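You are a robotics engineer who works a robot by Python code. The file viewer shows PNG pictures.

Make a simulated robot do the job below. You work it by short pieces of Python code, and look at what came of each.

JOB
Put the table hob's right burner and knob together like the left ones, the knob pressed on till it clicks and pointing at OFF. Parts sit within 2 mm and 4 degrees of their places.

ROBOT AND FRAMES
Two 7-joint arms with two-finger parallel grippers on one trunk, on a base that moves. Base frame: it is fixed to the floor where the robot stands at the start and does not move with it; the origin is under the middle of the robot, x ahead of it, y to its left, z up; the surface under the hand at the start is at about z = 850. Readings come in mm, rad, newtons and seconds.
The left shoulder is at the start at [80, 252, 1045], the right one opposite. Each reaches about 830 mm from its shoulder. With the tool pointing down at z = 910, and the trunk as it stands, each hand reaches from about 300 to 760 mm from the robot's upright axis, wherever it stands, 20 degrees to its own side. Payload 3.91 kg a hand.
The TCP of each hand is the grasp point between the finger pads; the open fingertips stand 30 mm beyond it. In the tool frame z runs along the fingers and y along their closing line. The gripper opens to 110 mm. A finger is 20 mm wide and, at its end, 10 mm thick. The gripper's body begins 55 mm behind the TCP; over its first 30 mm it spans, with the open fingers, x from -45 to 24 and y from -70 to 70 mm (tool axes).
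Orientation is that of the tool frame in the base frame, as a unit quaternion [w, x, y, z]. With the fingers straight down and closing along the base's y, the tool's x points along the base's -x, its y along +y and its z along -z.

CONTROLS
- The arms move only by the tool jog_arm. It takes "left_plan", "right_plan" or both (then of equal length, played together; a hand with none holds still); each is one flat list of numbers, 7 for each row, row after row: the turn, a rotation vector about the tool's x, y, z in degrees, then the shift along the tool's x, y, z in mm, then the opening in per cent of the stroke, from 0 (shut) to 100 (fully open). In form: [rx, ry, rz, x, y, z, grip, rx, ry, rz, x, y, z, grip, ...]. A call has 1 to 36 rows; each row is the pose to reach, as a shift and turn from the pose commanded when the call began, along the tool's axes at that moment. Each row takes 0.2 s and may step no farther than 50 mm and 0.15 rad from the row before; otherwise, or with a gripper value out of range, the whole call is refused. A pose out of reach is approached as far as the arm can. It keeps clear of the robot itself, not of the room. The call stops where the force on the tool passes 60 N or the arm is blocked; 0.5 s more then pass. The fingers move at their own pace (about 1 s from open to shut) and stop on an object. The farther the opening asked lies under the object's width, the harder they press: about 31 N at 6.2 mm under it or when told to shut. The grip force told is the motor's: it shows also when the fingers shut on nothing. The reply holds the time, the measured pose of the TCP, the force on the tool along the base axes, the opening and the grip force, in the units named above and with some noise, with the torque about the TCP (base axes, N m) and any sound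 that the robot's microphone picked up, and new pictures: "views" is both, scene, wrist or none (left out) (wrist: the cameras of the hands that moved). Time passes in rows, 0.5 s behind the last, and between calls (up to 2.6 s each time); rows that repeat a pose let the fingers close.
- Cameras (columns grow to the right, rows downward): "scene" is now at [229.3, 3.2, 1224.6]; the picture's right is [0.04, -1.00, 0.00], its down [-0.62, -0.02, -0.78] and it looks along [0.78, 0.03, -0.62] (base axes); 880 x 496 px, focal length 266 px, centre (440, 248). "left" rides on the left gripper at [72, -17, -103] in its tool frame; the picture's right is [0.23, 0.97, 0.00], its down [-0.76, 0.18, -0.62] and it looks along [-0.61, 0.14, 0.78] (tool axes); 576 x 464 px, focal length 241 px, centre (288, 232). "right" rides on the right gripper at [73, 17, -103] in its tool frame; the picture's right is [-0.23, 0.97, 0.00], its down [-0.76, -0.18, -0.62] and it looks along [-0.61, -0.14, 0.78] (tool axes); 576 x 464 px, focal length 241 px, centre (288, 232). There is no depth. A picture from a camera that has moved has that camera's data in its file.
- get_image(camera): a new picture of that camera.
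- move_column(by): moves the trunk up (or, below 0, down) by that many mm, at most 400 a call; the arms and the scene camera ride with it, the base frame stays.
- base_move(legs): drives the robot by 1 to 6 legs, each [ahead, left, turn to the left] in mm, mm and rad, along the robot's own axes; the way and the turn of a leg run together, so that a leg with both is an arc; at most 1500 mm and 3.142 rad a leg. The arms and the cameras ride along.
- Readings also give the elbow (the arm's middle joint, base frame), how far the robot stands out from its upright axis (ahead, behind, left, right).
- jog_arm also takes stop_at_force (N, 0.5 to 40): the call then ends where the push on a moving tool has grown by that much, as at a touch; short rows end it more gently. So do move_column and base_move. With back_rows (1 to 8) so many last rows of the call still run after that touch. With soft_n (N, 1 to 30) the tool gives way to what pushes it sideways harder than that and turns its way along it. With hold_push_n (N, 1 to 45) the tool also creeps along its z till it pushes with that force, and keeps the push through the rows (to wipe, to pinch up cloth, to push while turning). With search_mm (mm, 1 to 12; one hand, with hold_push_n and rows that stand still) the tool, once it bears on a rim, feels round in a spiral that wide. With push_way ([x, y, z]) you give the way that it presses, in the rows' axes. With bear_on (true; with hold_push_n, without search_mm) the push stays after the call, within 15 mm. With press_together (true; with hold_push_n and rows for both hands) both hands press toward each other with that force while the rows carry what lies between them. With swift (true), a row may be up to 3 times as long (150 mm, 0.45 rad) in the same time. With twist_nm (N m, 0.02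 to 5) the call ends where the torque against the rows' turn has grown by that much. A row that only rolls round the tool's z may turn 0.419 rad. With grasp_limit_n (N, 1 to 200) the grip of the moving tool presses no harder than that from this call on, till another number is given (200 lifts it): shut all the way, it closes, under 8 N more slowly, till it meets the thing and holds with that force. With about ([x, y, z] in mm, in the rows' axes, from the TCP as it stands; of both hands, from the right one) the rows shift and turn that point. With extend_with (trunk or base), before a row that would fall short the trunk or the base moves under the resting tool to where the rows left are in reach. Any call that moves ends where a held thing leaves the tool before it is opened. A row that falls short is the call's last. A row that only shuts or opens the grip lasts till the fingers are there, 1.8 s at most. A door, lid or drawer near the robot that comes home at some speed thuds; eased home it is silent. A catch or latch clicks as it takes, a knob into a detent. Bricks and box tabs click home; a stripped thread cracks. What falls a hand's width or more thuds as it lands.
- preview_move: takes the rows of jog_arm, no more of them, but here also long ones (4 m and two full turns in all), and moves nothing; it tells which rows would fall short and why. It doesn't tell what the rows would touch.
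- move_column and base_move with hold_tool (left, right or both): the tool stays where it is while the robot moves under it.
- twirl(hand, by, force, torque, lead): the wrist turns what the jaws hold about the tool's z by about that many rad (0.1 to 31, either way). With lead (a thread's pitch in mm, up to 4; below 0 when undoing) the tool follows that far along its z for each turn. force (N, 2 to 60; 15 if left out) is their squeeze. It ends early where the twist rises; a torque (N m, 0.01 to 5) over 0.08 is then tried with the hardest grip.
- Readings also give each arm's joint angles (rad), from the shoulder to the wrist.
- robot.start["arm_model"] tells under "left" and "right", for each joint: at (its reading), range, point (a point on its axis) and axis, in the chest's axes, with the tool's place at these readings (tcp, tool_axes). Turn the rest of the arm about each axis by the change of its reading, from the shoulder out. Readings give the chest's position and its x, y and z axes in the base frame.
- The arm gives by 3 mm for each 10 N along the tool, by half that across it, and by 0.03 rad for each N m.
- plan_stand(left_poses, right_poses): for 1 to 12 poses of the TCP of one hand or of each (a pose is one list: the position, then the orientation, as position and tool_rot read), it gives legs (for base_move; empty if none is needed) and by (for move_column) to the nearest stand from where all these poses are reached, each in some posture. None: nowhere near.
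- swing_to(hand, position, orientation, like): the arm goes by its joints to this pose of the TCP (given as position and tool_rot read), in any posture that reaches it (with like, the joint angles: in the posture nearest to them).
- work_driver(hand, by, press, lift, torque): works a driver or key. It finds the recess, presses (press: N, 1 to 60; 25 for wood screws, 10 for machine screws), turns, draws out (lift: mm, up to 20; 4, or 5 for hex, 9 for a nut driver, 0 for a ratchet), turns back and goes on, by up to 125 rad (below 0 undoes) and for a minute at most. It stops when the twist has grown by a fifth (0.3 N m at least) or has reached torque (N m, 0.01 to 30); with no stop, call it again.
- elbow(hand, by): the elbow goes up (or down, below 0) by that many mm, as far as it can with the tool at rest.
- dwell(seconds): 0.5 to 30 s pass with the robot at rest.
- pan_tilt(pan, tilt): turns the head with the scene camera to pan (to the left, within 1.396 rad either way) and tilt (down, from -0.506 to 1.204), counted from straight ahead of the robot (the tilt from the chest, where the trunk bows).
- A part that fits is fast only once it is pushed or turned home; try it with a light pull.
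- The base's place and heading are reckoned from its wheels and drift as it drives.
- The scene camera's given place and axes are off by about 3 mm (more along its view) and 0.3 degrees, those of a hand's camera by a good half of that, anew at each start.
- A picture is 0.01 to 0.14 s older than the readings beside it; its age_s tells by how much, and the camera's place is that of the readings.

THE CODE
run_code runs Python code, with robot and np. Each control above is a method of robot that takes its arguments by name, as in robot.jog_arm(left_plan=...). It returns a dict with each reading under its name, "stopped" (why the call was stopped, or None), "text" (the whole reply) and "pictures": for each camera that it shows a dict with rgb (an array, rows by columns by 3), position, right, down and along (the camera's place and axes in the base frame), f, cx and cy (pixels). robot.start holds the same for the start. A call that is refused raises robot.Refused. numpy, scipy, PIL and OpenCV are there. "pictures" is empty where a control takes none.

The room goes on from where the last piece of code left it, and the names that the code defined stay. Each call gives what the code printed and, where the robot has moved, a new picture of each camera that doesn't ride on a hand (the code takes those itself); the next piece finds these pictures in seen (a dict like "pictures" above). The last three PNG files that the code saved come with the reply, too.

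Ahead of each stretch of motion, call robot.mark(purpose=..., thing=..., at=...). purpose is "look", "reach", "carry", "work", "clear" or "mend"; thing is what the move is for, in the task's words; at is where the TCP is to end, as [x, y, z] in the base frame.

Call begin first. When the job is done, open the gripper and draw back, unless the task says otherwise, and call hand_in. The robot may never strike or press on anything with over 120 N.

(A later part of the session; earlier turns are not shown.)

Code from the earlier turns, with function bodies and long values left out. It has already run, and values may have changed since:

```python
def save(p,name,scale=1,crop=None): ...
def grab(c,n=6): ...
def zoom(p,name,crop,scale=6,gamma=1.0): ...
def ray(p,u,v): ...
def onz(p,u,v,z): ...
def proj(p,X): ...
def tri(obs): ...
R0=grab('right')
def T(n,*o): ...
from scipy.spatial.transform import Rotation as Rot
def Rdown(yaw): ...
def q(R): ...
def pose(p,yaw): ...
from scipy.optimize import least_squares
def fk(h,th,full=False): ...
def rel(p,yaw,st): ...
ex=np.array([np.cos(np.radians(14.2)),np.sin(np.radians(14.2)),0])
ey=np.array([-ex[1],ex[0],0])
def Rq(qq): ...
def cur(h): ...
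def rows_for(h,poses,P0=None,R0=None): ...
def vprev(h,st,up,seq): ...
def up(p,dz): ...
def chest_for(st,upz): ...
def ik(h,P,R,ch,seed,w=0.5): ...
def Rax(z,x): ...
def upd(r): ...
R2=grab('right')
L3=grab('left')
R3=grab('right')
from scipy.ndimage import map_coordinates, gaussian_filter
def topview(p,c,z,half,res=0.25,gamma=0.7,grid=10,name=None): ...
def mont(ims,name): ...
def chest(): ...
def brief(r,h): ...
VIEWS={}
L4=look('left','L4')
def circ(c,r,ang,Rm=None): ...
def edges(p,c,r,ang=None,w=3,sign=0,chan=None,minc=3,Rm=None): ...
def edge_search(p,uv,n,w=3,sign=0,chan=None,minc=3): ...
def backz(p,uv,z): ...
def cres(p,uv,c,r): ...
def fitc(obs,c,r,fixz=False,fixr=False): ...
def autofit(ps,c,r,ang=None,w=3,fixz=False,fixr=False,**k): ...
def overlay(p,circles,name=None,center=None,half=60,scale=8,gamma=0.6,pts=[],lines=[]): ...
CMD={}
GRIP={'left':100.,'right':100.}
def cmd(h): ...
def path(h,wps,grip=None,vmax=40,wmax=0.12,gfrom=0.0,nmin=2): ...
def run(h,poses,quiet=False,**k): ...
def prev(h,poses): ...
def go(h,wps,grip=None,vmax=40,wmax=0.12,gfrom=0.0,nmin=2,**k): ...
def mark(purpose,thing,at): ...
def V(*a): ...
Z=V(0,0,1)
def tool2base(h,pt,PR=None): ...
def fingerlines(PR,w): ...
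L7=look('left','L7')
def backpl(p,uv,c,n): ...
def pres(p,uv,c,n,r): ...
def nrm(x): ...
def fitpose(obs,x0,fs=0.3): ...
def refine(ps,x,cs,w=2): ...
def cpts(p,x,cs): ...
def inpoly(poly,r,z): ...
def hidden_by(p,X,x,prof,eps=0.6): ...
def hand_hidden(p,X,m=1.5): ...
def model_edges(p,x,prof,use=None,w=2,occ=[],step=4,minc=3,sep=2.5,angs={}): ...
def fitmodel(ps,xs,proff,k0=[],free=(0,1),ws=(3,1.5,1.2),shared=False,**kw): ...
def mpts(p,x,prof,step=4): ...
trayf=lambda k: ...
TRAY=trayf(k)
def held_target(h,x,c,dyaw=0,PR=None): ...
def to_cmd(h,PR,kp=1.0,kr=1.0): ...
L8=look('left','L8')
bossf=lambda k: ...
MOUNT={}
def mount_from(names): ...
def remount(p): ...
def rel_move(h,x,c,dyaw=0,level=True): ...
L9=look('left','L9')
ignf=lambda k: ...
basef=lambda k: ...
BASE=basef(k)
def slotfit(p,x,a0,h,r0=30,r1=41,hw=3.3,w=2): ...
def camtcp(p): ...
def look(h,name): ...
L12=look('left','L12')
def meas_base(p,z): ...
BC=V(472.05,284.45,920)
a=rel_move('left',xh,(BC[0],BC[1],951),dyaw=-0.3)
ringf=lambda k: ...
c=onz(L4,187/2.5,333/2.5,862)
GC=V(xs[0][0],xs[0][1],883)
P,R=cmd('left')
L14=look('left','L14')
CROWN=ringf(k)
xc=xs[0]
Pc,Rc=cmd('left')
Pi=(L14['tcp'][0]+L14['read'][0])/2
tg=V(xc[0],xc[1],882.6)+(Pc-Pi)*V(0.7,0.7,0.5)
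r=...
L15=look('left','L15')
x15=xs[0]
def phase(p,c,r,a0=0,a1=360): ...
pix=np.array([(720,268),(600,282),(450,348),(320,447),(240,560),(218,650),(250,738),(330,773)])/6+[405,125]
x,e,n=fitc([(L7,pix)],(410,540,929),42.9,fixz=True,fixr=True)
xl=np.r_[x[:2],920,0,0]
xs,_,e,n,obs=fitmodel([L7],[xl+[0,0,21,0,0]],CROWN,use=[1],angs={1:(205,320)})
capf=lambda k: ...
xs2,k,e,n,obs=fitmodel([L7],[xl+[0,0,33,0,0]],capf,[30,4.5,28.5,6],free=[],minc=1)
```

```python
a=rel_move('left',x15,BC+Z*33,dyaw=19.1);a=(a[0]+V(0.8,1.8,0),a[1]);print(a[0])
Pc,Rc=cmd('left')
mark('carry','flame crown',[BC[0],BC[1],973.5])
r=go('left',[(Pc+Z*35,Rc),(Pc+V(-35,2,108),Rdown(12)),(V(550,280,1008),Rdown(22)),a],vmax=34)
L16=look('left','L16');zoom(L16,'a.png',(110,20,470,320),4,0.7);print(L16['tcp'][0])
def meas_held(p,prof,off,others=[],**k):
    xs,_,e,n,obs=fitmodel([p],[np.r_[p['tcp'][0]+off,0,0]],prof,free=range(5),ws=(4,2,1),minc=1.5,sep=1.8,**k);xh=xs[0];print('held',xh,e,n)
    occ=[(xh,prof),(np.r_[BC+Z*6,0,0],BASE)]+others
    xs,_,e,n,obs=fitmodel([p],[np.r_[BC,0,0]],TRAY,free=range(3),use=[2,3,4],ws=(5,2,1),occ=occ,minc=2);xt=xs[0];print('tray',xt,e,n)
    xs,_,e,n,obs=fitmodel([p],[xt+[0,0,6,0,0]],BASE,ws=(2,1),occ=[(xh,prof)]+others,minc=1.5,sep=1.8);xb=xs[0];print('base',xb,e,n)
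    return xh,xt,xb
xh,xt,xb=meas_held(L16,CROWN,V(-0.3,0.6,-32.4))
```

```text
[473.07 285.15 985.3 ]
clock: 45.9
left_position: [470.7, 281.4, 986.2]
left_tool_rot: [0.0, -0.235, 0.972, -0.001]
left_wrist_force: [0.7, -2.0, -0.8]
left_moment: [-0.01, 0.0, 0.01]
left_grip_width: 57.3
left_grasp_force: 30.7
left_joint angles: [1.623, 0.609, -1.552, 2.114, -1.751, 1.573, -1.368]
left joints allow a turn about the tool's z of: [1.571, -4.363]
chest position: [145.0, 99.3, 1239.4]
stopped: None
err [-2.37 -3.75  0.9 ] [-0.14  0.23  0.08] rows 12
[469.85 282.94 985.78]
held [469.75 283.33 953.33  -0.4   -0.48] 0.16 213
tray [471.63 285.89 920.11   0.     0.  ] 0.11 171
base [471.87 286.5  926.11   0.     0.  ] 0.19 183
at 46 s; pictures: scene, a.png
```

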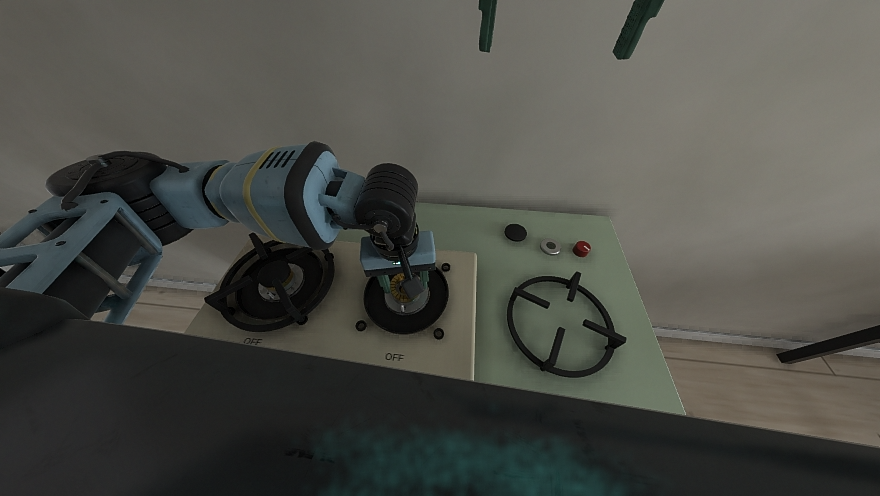

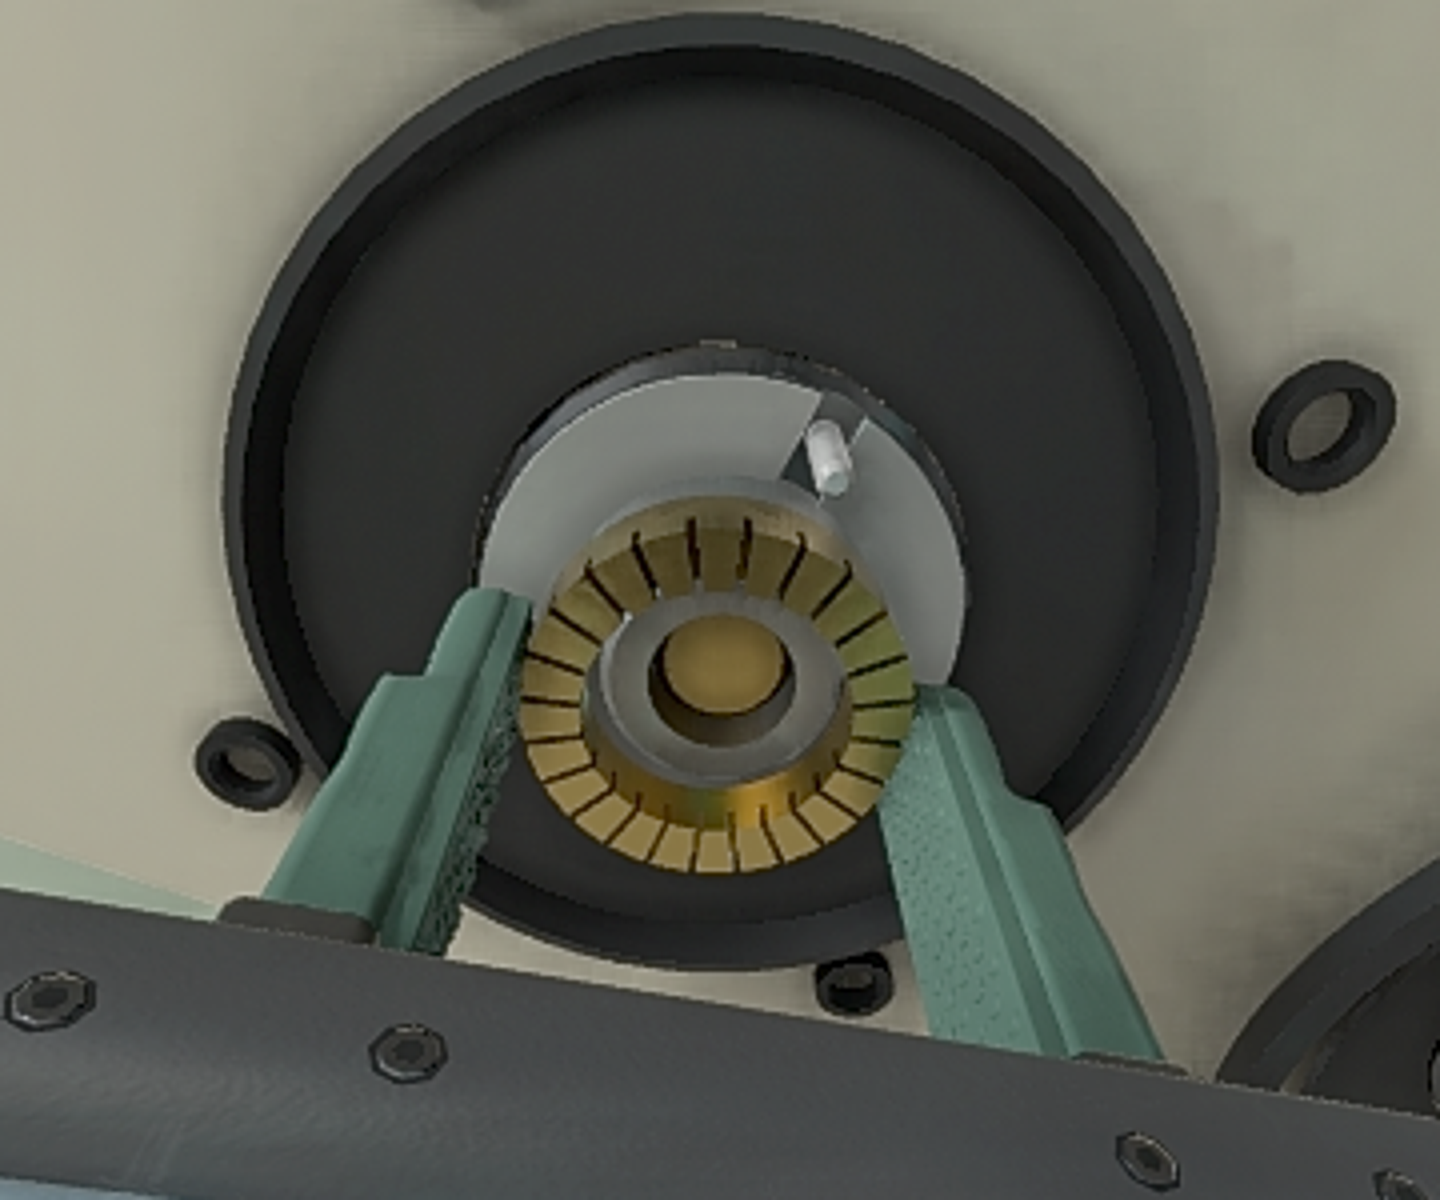

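```python
r=upd(robot.dwell(seconds=0.5));brief(r,'left')
L17=look('left','L17');print(L17['tcp'][0])
xh,xt,xb=meas_held(L17,CROWN,V(-0.3,0.6,-32.4))
```

```text
clock: 46.4
left_position: [470.8, 281.5, 986.3]
left_tool_rot: [0.0, -0.235, 0.972, -0.001]
left_wrist_force: [-0.2, -0.9, -1.5]
left_mean force: [0.31, -0.01, -0.96]
left_moment: [-0.01, 0.01, -0.02]
left_grip_width: 57.3
left_grasp_force: 31.6
left_joint angles: [1.623, 0.609, -1.55, 2.112, -1.749, 1.574, -1.368]
chest position: [144.9, 99.3, 1239.4]
stopped: None
[470.01 282.93 985.85]
held [469.9  283.33 953.38  -0.39  -0.44] 0.15 213
tray [471.64 285.82 920.     0.     0.  ] 0.12 172
base [471.86 286.4  926.     0.     0.  ] 0.19 184
at 46 s; pictures: scene
```

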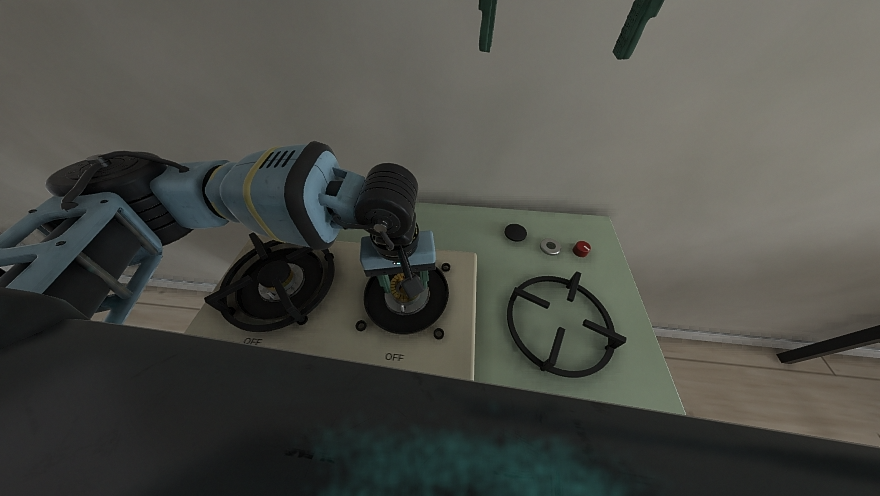

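```python
a=rel_move('left',xh,(xb[0]-0.2,xb[1]-0.3,949));g=GRIP['left']
r=run('left',path('left',[a],vmax=4),stop_at_force=4)
L18=look('left','L18');print(L18['tcp'][0])
xh,xt,xb=meas_held(L18,CROWN,V(-0.3,0.6,-32.4))
```

```text
clock: 47.4
left_position: [474.6, 285.3, 980.8]
left_tool_rot: [0.0, -0.235, 0.972, 0.004]
left_wrist_force: [0.6, -0.2, -1.2]
left_moment: [-0.03, 0.0, 0.01]
left_grip_width: 57.3
left_grasp_force: 31.1
left_joint angles: [1.618, 0.609, -1.557, 2.093, -1.756, 1.573, -1.388]
left joints allow a turn about the tool's z of: [1.571, -4.538]
chest position: [144.9, 99.3, 1239.4]
stopped: None
err [-0.48 -2.4  -0.11] [ 0.02 -0.08  0.08] rows 3
[475.21 286.45 980.48]
held [475.07 287.13 947.99   0.13  -0.27] 0.17 215
tray [472.53 285.46 919.23   0.     0.  ] 0.11 171
base [472.75 286.16 925.23   0.     0.  ] 0.19 196
at 47 s; pictures: scene
```

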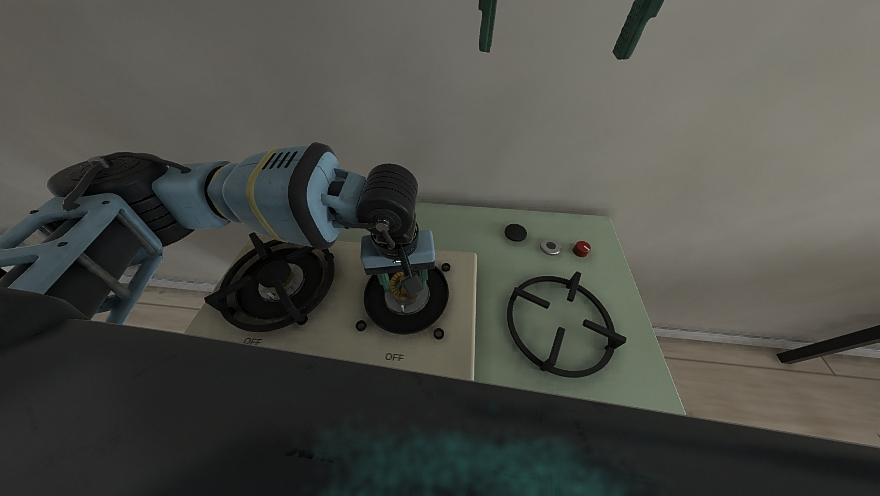

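```python
Pc,Rc=cmd('left');g=GRIP['left']
ps=[(V(473.7,287.1,Pc[2]-1.2),Rc,g)]+[(V(473.2,286.9,Pc[2]-d),Rc,g) for d in (2.5,4,5.5,7,8,9,10,11)]
r=run('left',ps,stop_at_force=6)
L19=look('left','L19');print(L19['tcp'][0]);zoom(L19,'a.png',(140,80,440,320),4,0.8)
xh,xt,xb=meas_held(L19,CROWN,V(-0.3,0.6,-32.4));print(phase(L19,xh[:3]+Z*12,25))
```

```text
clock: 49.4
left_position: [472.8, 284.5, 974.6]
left_tool_rot: [0.001, -0.235, 0.972, 0.003]
left_wrist_force: [0.6, 0.2, 0.0]
left_moment: [-0.02, 0.04, -0.03]
left_grip_width: 57.3
left_grasp_force: 30.8
left_joint angles: [1.606, 0.613, -1.566, 2.098, -1.772, 1.564, -1.384]
left joints allow a turn about the tool's z of: [1.571, -4.538]
chest position: [144.7, 99.2, 1239.3]
stopped in row 7 (left hand): the force on the tool changed by as much as was asked; the commanded pose now lies on the row's line, as far along as the tool got
stopped: stopped in row 7 (left hand): the force on the tool changed by as much as was asked; the commanded pose now lies on the row's line, as far along as the tool got
err [-0.4  -2.4   4.69] [-0.06 -0.21  0.08] rows 9
[472.91 285.05 975.92]
held [472.73 285.63 943.38  -0.09  -0.16] 0.22 198
tray [472.7  284.25 920.83   0.     0.  ] 0.11 164
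base [472.84 285.52 926.83   0.     0.  ] 0.18 181
(np.float64(2.2259179430773166), np.float64(8.221915523674735))
at 49 s; pictures: scene, a.png
```

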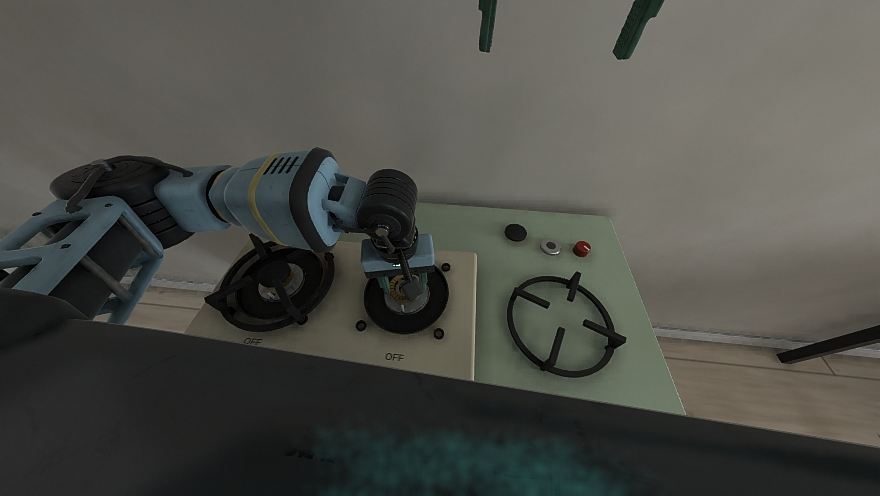

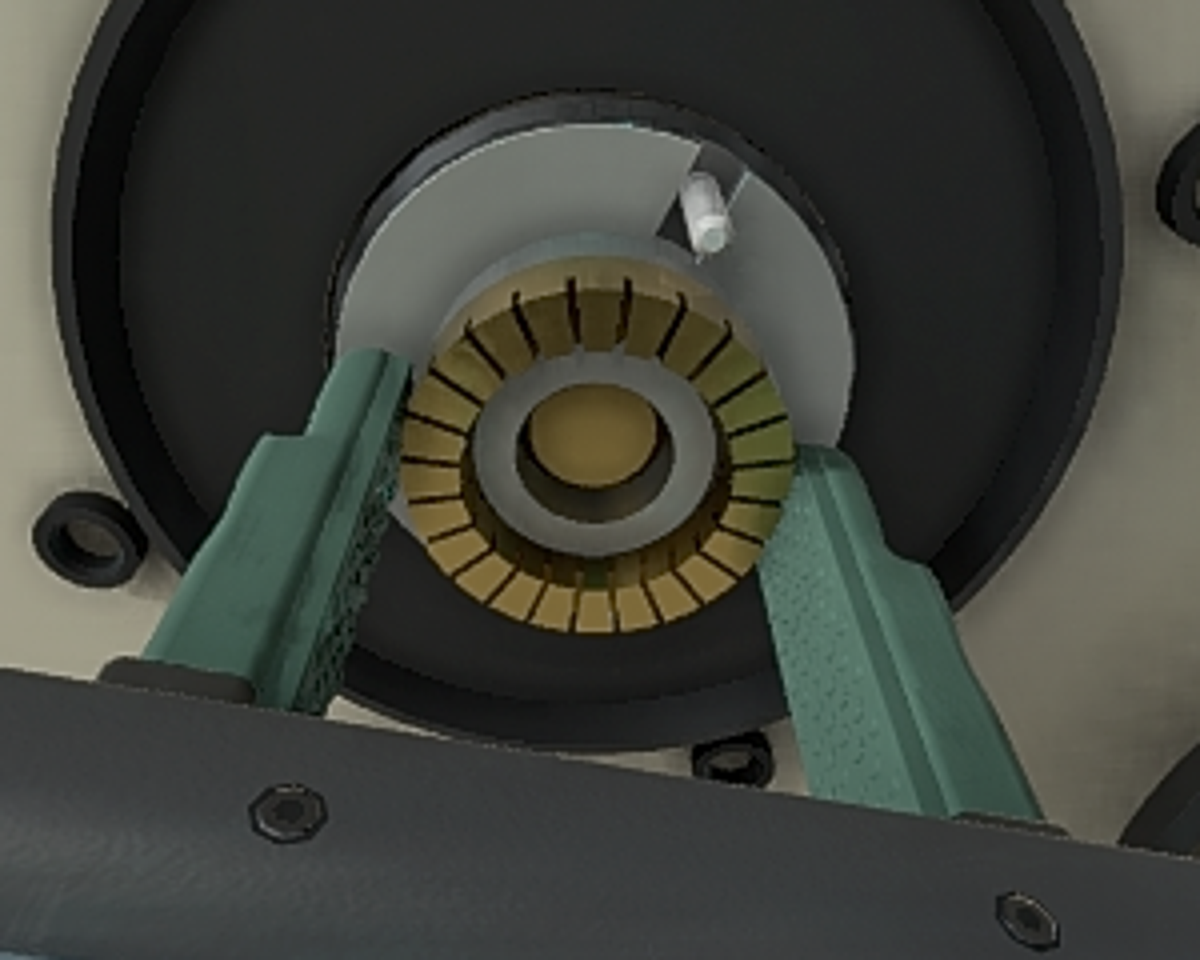

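```python
P,R=cur('left');CMD['left']=(V(473.2,286.9,P[2]),Rc);P,R=cmd('left')
mark('clear','flame crown',[390,500,1110])
run('left',[(P,R,66)],quiet=True)
GP=V(767.5,105,884)
CMD['right']=cur('right')
pl=path('left',[(P+Z*40,R),(V(455,340,1085),Rdown(10)),(V(390,500,1110),Rdown(-35))],vmax=36)
pr=path('right',[(V(700,115,1130),Rdown(14)),(GP+V(-6,0,110),Rdown(14)),(GP+Z*38,Rdown(14))],grip=72,vmax=38)
n=max(len(pl),len(pr))
pl=path('left',[(P+Z*40,R),(V(455,340,1085),Rdown(10)),(V(390,500,1110),Rdown(-35))],vmax=36,nmin=n)
pr=path('right',[(V(700,115,1130),Rdown(14)),(GP+V(-6,0,110),Rdown(14)),(GP+Z*38,Rdown(14))],grip=72,vmax=38,nmin=n)
def both(pl,pr,dry=False,**k):
    kw=dict(left_plan=rows_for('left',pl,*cmd('left')),right_plan=rows_for('right',pr,*cmd('right')))
    t=robot.preview_move(**kw)['text']
    if dry or 'every row' not in t: print(t);return None
    r=upd(robot.jog_arm(**kw,**k))
    for h,ps in(('left',pl),('right',pr)):
        GRIP[h]=ps[-1][2];CMD[h]=(ps[-1][0],ps[-1][1]);brief(r,h);print('err',cur(h)[0]-ps[-1][0])
        if r['stopped']: CMD.pop(h)
    return r
mark('reach','burner cap',GP)
r=both(pl,pr)
if r:
    R4=look('right','R4');L20=look('left','L20');zoom(R4,'a.png',(0,0,576,464),2,0.7);zoom(L20,'b.png',(0,0,576,464),2,0.7)
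    P,R=R4['tcp'];print(R.inv().apply(R4['position']-P))
```

```text
clock: 53.4
left_position: [390.3, 498.5, 1113.1]
left_tool_rot: [-0.001, 0.298, 0.955, 0.0]
left_wrist_force: [-0.5, -0.2, -0.6]
left_moment: [-0.04, 0.02, -0.02]
left_grip_width: 72.4
left_grasp_force: 0.0
left_joint angles: [1.74, 1.34, -1.246, 2.283, -1.412, 1.775, -2.991]
left joints allow a turn about the tool's z of: [0.0, -5.934]
right joints allow a turn about the tool's z of: [5.585, -0.349]
chest position: [144.6, 99.2, 1239.8]
stopped: None
err [ 0.3 -1.5  3.1]
clock: 53.4
right_position: [769.4, 107.9, 922.6]
right_tool_rot: [-0.001, -0.121, 0.993, -0.001]
right_wrist_force: [0.3, 0.1, -0.6]
right_moment: [0.01, 0.0, 0.02]
right_grip_width: 79.3
right_grasp_force: 0.1
right_joint angles: [1.684, 0.117, -1.791, 0.721, -1.477, 1.325, -2.574]
left joints allow a turn about the tool's z of: [0.0, -5.934]
right joints allow a turn about the tool's z of: [5.585, -0.349]
chest position: [144.6, 99.2, 1239.8]
stopped: None
err [1.9 2.9 0.6]
[  73.98   17.34 -103.77]
at 53 s; pictures: scene, a.png, b.png
```

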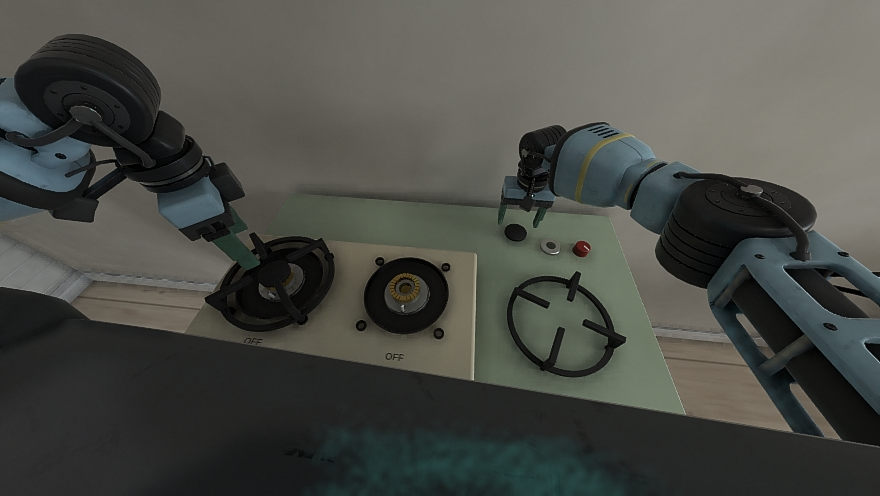

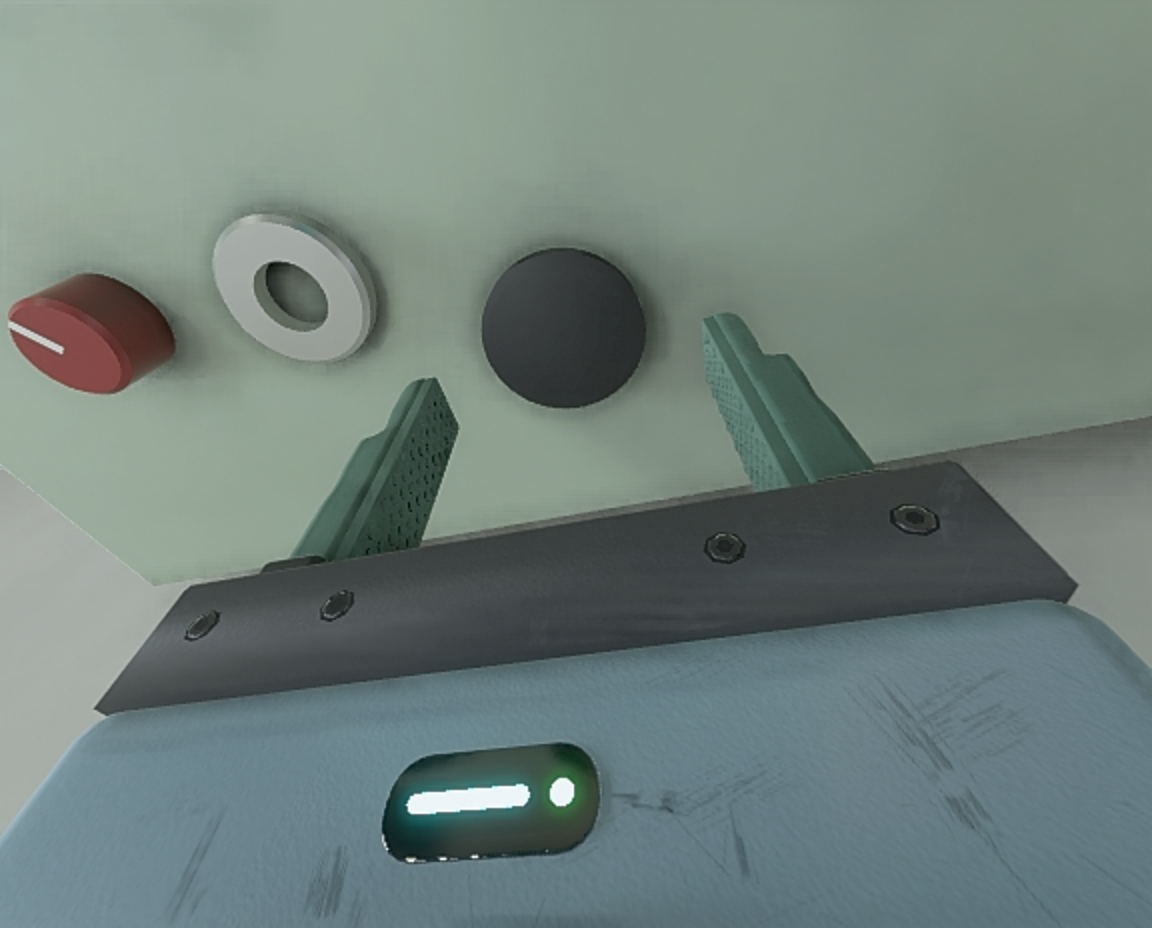

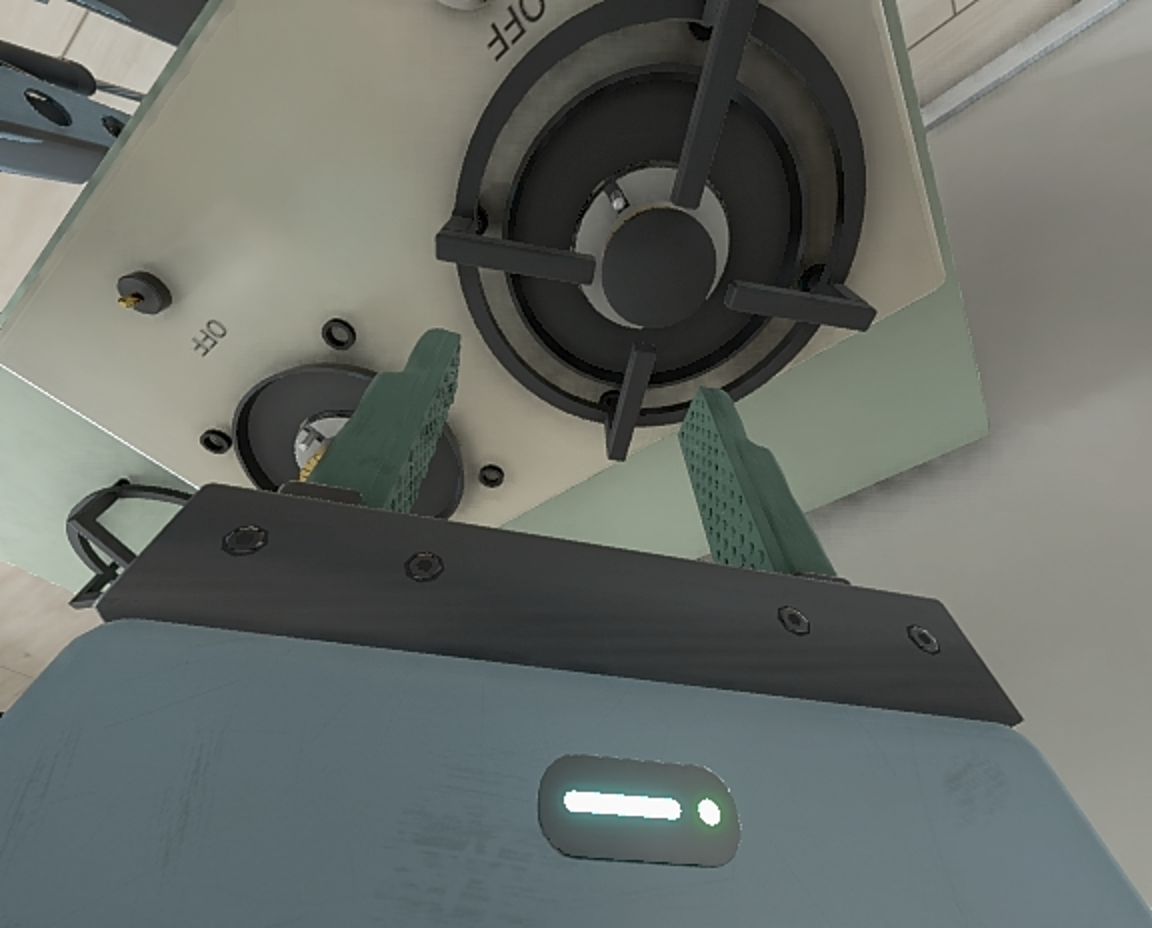

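```python
R0['tcp']=(V(429.9,-44.1,1170.2),Rq([0.001,0,1,0.001]));R0['cam']='right';VIEWS['R0']=R0
R2['tcp']=(V(432.1,-44.7,1347.9),Rq([-0.001,-0.001,1,0]));R2['cam']='right';VIEWS['R2']=R2
R3['tcp']=(V(568.2,139.5,1348.6),Rq([0.001,-0.102,0.995,0]))
MOUNT['right']=mount_from(['R0','R2','R3','R4']);print(MOUNT['right'][0])
for n in ['R0','R2','R3','R4']:
    p=VIEWS[n];P,R=p['tcp'];print(n,R.inv().apply(p['position']-P))
MOUNT['right']=(V(72.6,17.1,-103),MOUNT['right'][1]);R4['tcp']=camtcp(R4)
print('left cap',autofit([L20],(410,538,958),30,fixz=True,ang=np.r_[np.arange(20,130,3),np.arange(250,300,3)])[:3])
for z in (857,860,863): print('cap',autofit([R4],onz(R4,282,166,z),30,fixz=True,w=4)[:3])
bezf=lambda k:[(k[0],0),(k[1],0),(k[1],k[2]),(k[3],k[4]),(k[0],k[4])]
c=onz(R4,291/2,296/2,857)
xs,k,e,n,obs=fitmodel([R4],[np.r_[c[:2],850,0,0]],bezf,[12.5,27,5,25,7],minc=1.5,sep=1.5);print('bezel',xs,k,e,n);BEZ=bezf(k);xbez=xs[0]
knobf=lambda k:[(0,0),(k[0],0),(k[1],k[2]-1.2),(k[1]-1.2,k[2]),(0,k[2])]
c=onz(R4,68/2,347/2,872)
xs,k,e,n,obs=fitmodel([R4],[np.r_[c[:2],850,0,0]],knobf,[19,18.5,22],minc=1.5,sep=1.5,ws=(4,2,1));print('knob',xs,k,e,n);KNOB=knobf(k);xk=xs[0]
overlay(R4,[],'a.png',center=(100,155),half=100,scale=6,gamma=.8,pts=mpts(R4,xbez,BEZ)+mpts(R4,xk,KNOB))
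overlay(R4,[],'b.png',center=(290,190),half=110,scale=5,gamma=.6,lines=fingerlines(R4['tcp'],79.3))
zoom(L9,'c.png',(0,190,90,275),10,0.6)
```

```text
[  72.49   17.54 -103.57]
R0 [  72.99   17.61 -103.01]
R2 [  72.17   17.24 -103.76]
R3 [  70.82   17.96 -103.74]
R4 [  73.98   17.34 -103.77]
left cap (array([410.04, 535.84, 958.  ,  29.52]), np.float64(0.07), 48)
cap (array([768.23, 103.18, 857.  ,  30.88]), np.float64(0.31), 90)
cap (array([766.91, 103.23, 860.  ,  30.32]), np.float64(0.32), 90)
cap (array([765.71, 103.3 , 863.  ,  29.68]), np.float64(0.32), 90)
bezel [array([754.43,   7.73, 850.  ,   0.  ,   0.  ])] [12.36 26.23  6.29 25.95  8.26] 0.1 222
knob [array([768.23, -66.3 , 850.  ,   0.  ,   0.  ])] [18.76 17.98 23.33] 0.1 132
at 53 s; pictures: a.png, b.png, c.png
```

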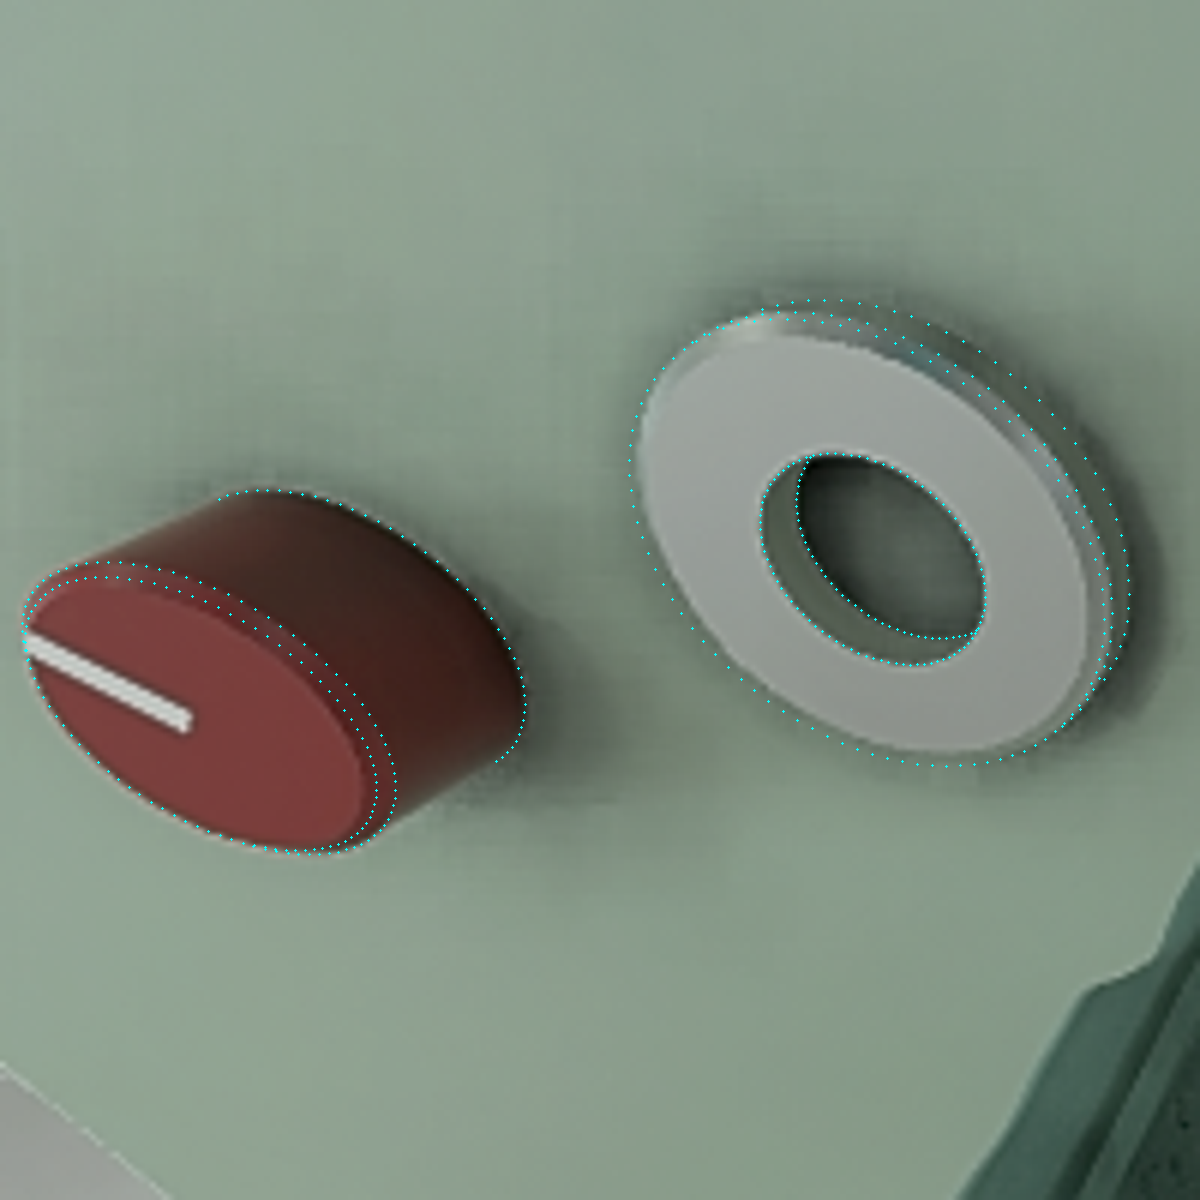

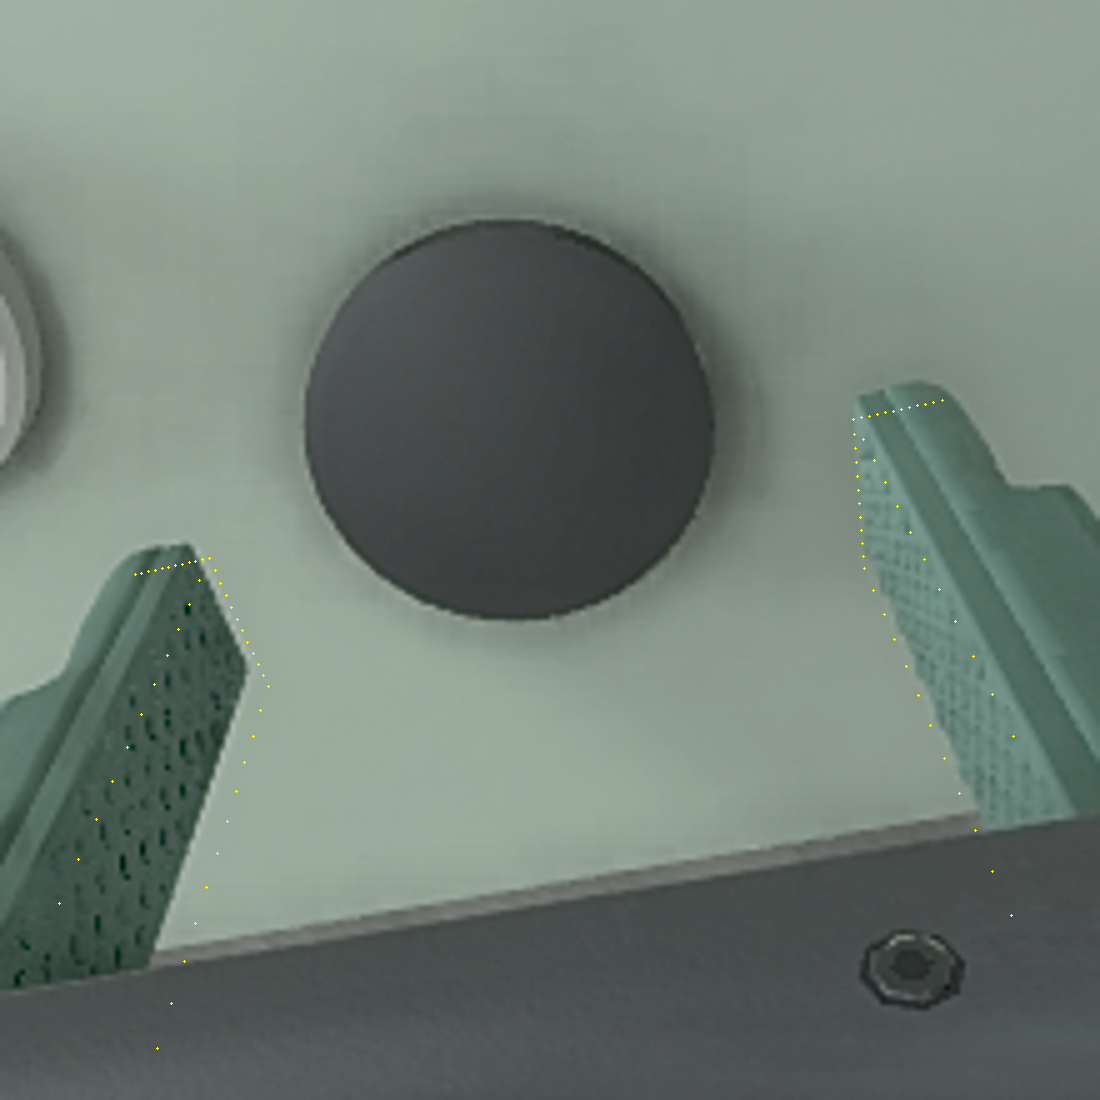

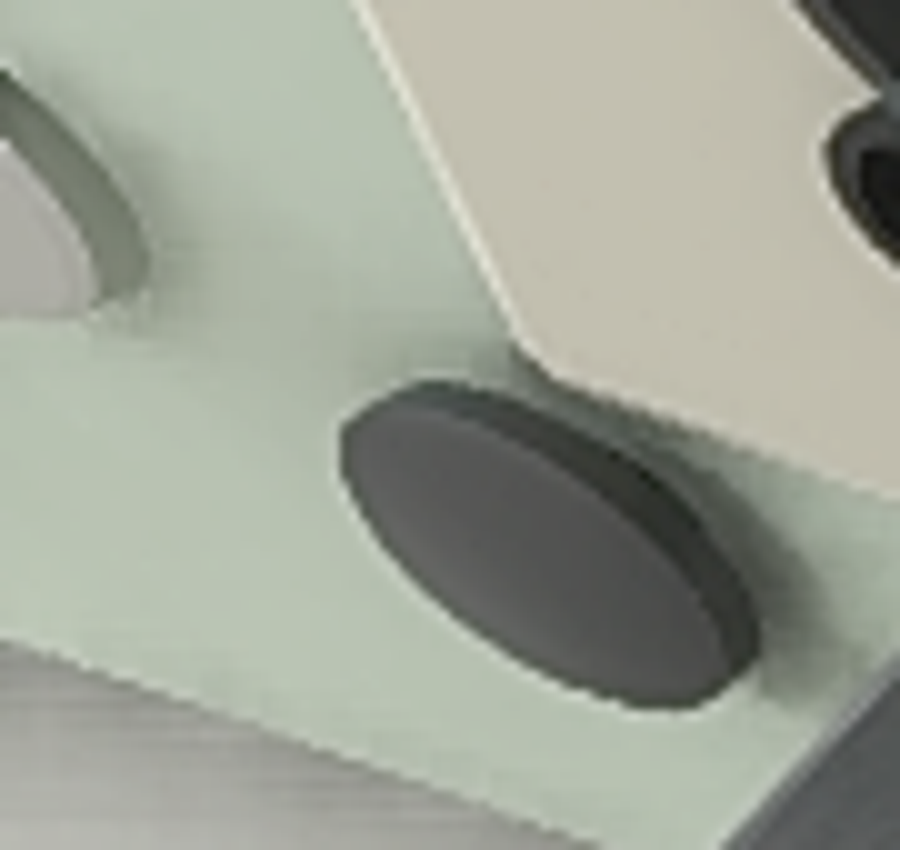

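```python
zoom(L3,'a.png',(90,140,490,340),4,0.7);zoom(R3,'b.png',(86,130,486,330),4,0.7)
```

```text
at 53 s; pictures: a.png, b.png
```

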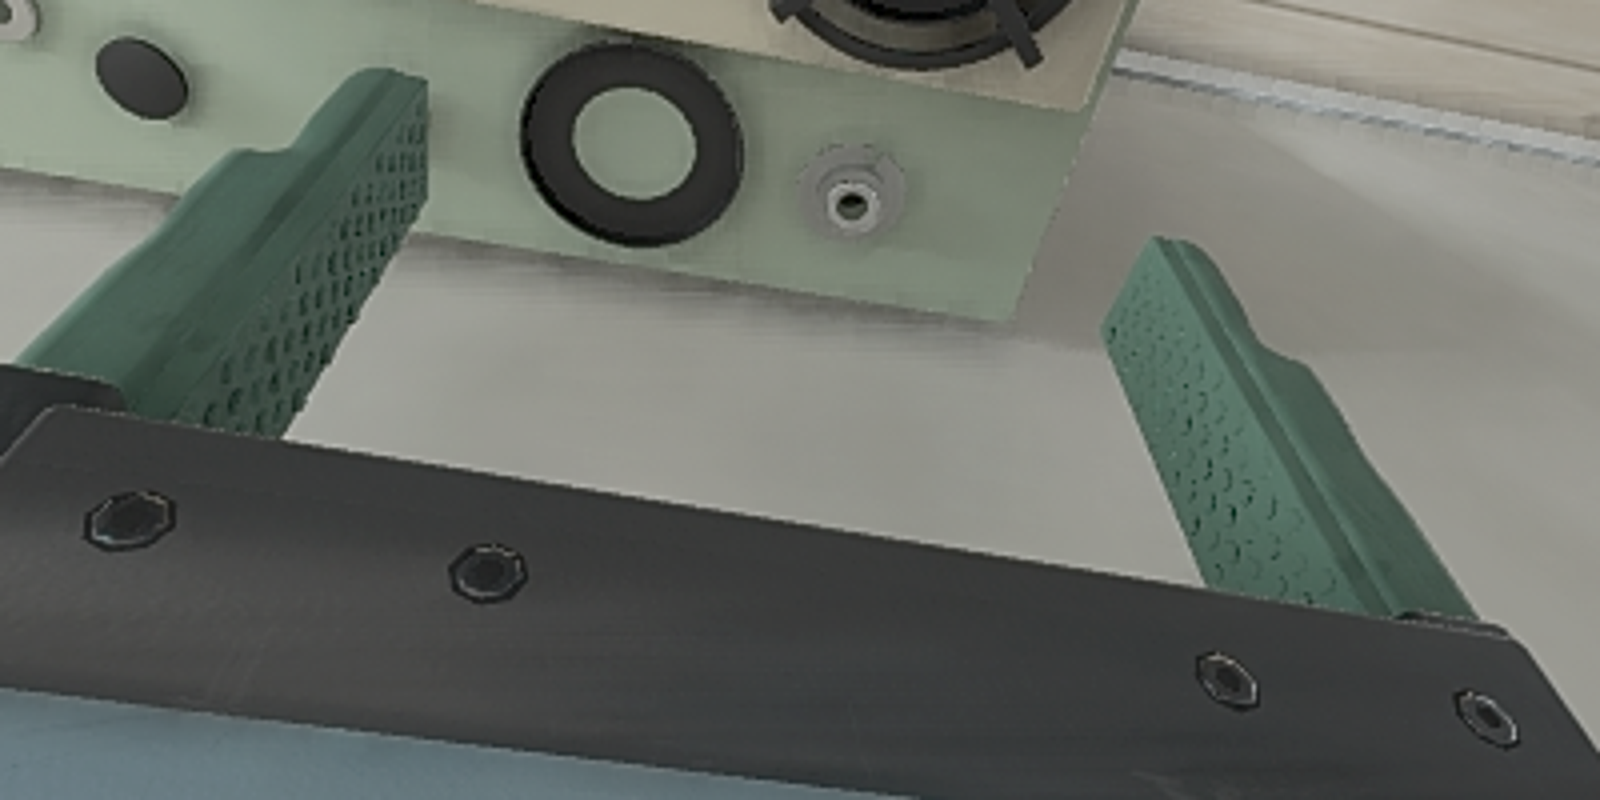

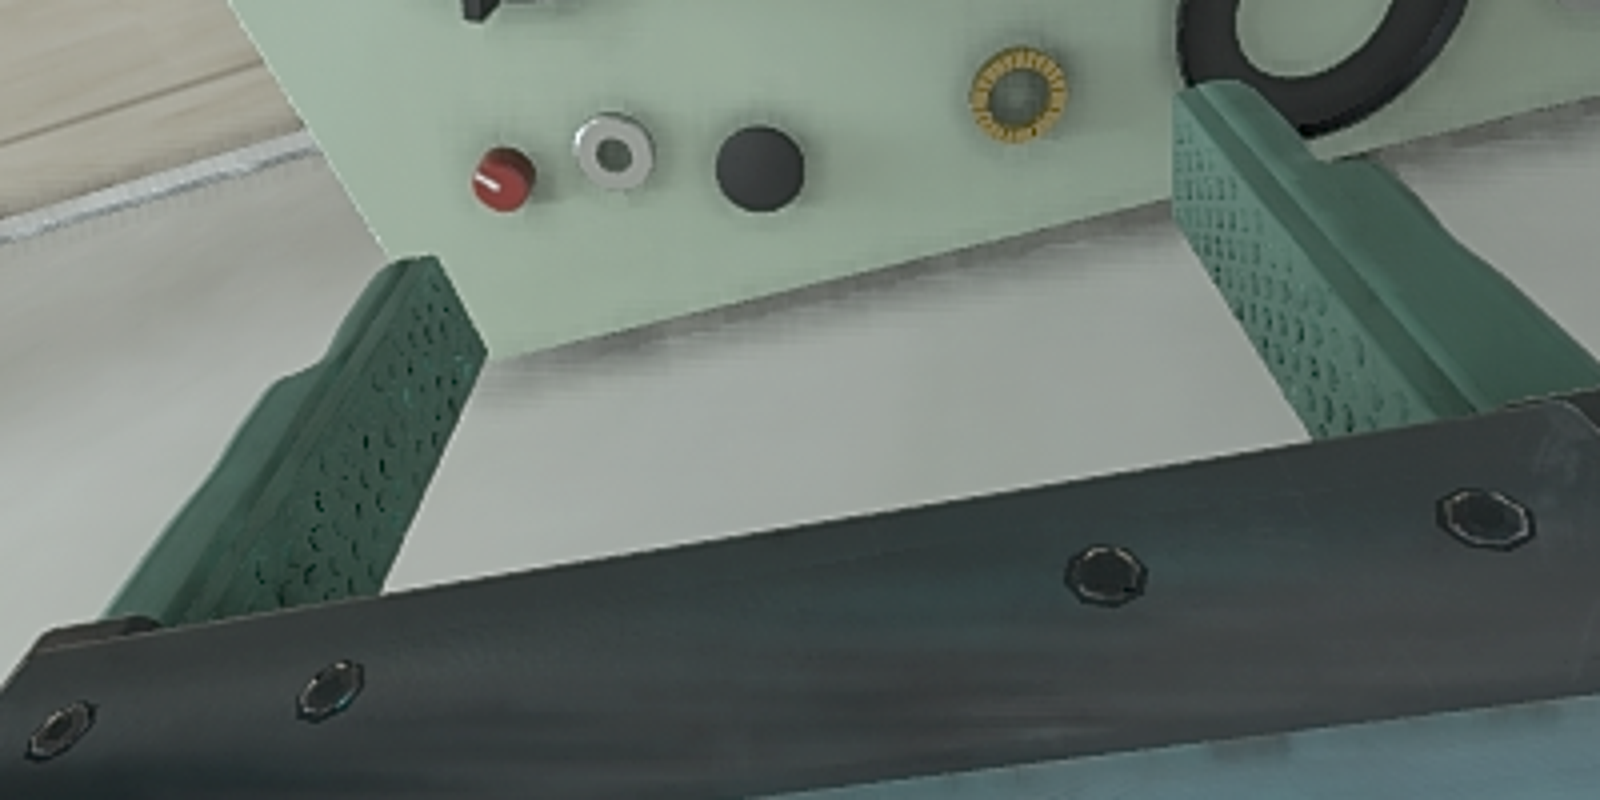

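```python
uL=np.array([(427,80),(428,198),(1155,237),(1101,330),(130,520),(488,573),(1228,681),(1487,717)])/4+[90,140]
uR=np.array([(436,256),(489,351),(1174,92),(1172,212),(61,731),(330,690),(1106,575),(1485,519)])/4+[86,130]
def campix(h,dt,dr,X):
    t,Rm=MOUNT[h];c=(Rot.from_rotvec(dr,degrees=True)*Rm).inv().apply(X-t-dt);return c[:,:2]/c[:,2:]*241.1+[288,232]
def f(v):
    a,w,zt,sx,sy1,sy2,sz=v[12:]
    X=np.array([(a,-w,zt),(-a,-w,zt),(a,w,zt),(-a,w,zt),(sx,-sy1,sz),(sx,-sy2,sz),(sx,sy2,sz),(sx,sy1,sz)])
    return np.r_[(campix('left',v[:3],v[3:6],X)-uL).ravel()/0.3,(campix('right',v[6:9],v[9:12],X)-uR).ravel()/0.3,v[:3]/2,v[6:9]/2,v[3:6]/0.17,v[9:12]/0.17,(a-10)/0.4,(w-55.2)/0.4,(zt-30)/0.3,(sx-23)/3]
s=least_squares(f,np.r_[np.zeros(12),10,55,30,23,55,30,-62]);print(s.x,np.abs(s.fun[:32]).max()*0.3)
CAL={'left':(s.x[:3],s.x[3:6]),'right':(s.x[6:9],s.x[9:12])}
def cal(p):
    p=dict(p);P,R=camtcp(p);dt,dr=CAL[p['cam']];t,Rm=MOUNT[p['cam']];M=(R*Rot.from_rotvec(dr,degrees=True)*Rm).as_matrix()
    p.update(position=P+R.apply(t+dt),right=M[:,0],down=M[:,1],along=M[:,2],tcp=(P,R));return p
R4c=cal(R4)
capf=lambda k:[(0,0),(18.5,0),(20,1.5),(20,5),(k[0],5),(k[0],k[1]),(0,k[1]+1.5)]
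xs,k,e,n,obs=fitmodel([R4c],[np.r_[769,103,850,0,0]],lambda k:capf([k[0],11]),[29.5],use=[4,5],ws=(4,2,1),sep=1.5);print(xs,k,e,n,R4c['tcp'][0])
xs,k,e,n,obs=fitmodel([R4c],[np.r_[769,103,850,0,0]],lambda k:capf([29.3,k[0]]),[11],free=range(3),use=[4,5],ws=(4,2,1),sep=1.5);print(xs,k,e,n)
for nm in ['L8','L9']:
    p=cal(VIEWS[nm]);print(nm,fitmodel([p],[np.r_[768,104,850,0,0]],capf,[29.5,11],use=[4,5],ws=(4,2,1),sep=1.5)[:4])
p=cal(R3);print(fitmodel([p],[np.r_[675,440,850,0,0]],TRAY,use=[1,4],free=range(3))[:4],fitmodel([p],[np.r_[726,268,850,0,0]],CROWN,use=[2])[:4])
p=cal(L12);print(fitmodel([p],[np.r_[BC,0,0]],TRAY,use=[2,3,4],free=range(3),ws=(5,2,1))[:4])
p=cal(L15);print(fitmodel([p],[x15],CROWN,free=range(3),ws=(5,2,1))[:4],p['tcp'][0])
```

```text
[  0.87  -0.4    0.9    0.03  -0.04   0.03  -3.81   1.03   1.58   0.22
  -0.06   0.14   9.47  55.65  29.94  23.19  45.71  25.12 -63.47] 0.7546552601714894
[array([770.26, 104.31, 850.  ,   0.  ,   0.  ])] [29.45] 0.11 104 [768.09 107.56 923.43]
[array([769.76, 104.34, 851.59,   0.  ,   0.  ])] [10.39] 0.09 104
L8 ([array([767.56, 105.03, 850.  ,   0.  ,   0.  ])], array([29.34, 10.88]), 0.17, 130)
L9 ([array([769.03, 102.82, 850.  ,   0.  ,   0.  ])], array([29.51, 11.03]), 0.19, 130)
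([array([677.5 , 441.28, 850.71,   0.  ,   0.  ])], array([], dtype=float64), 0.09, 87) ([array([721.39, 263.7 , 850.  ,   0.  ,   0.  ])], array([], dtype=float64), 0.19, 32)
([array([472.16, 282.91, 919.04,   0.  ,   0.  ])], array([], dtype=float64), 0.1, 174)
([array([725.36, 269.44, 849.81,   0.06,   0.25])], array([], dtype=float64), 0.13, 220) [726.22 269.42 883.09]
at 53 s; pictures: none, as the robot has not moved
```

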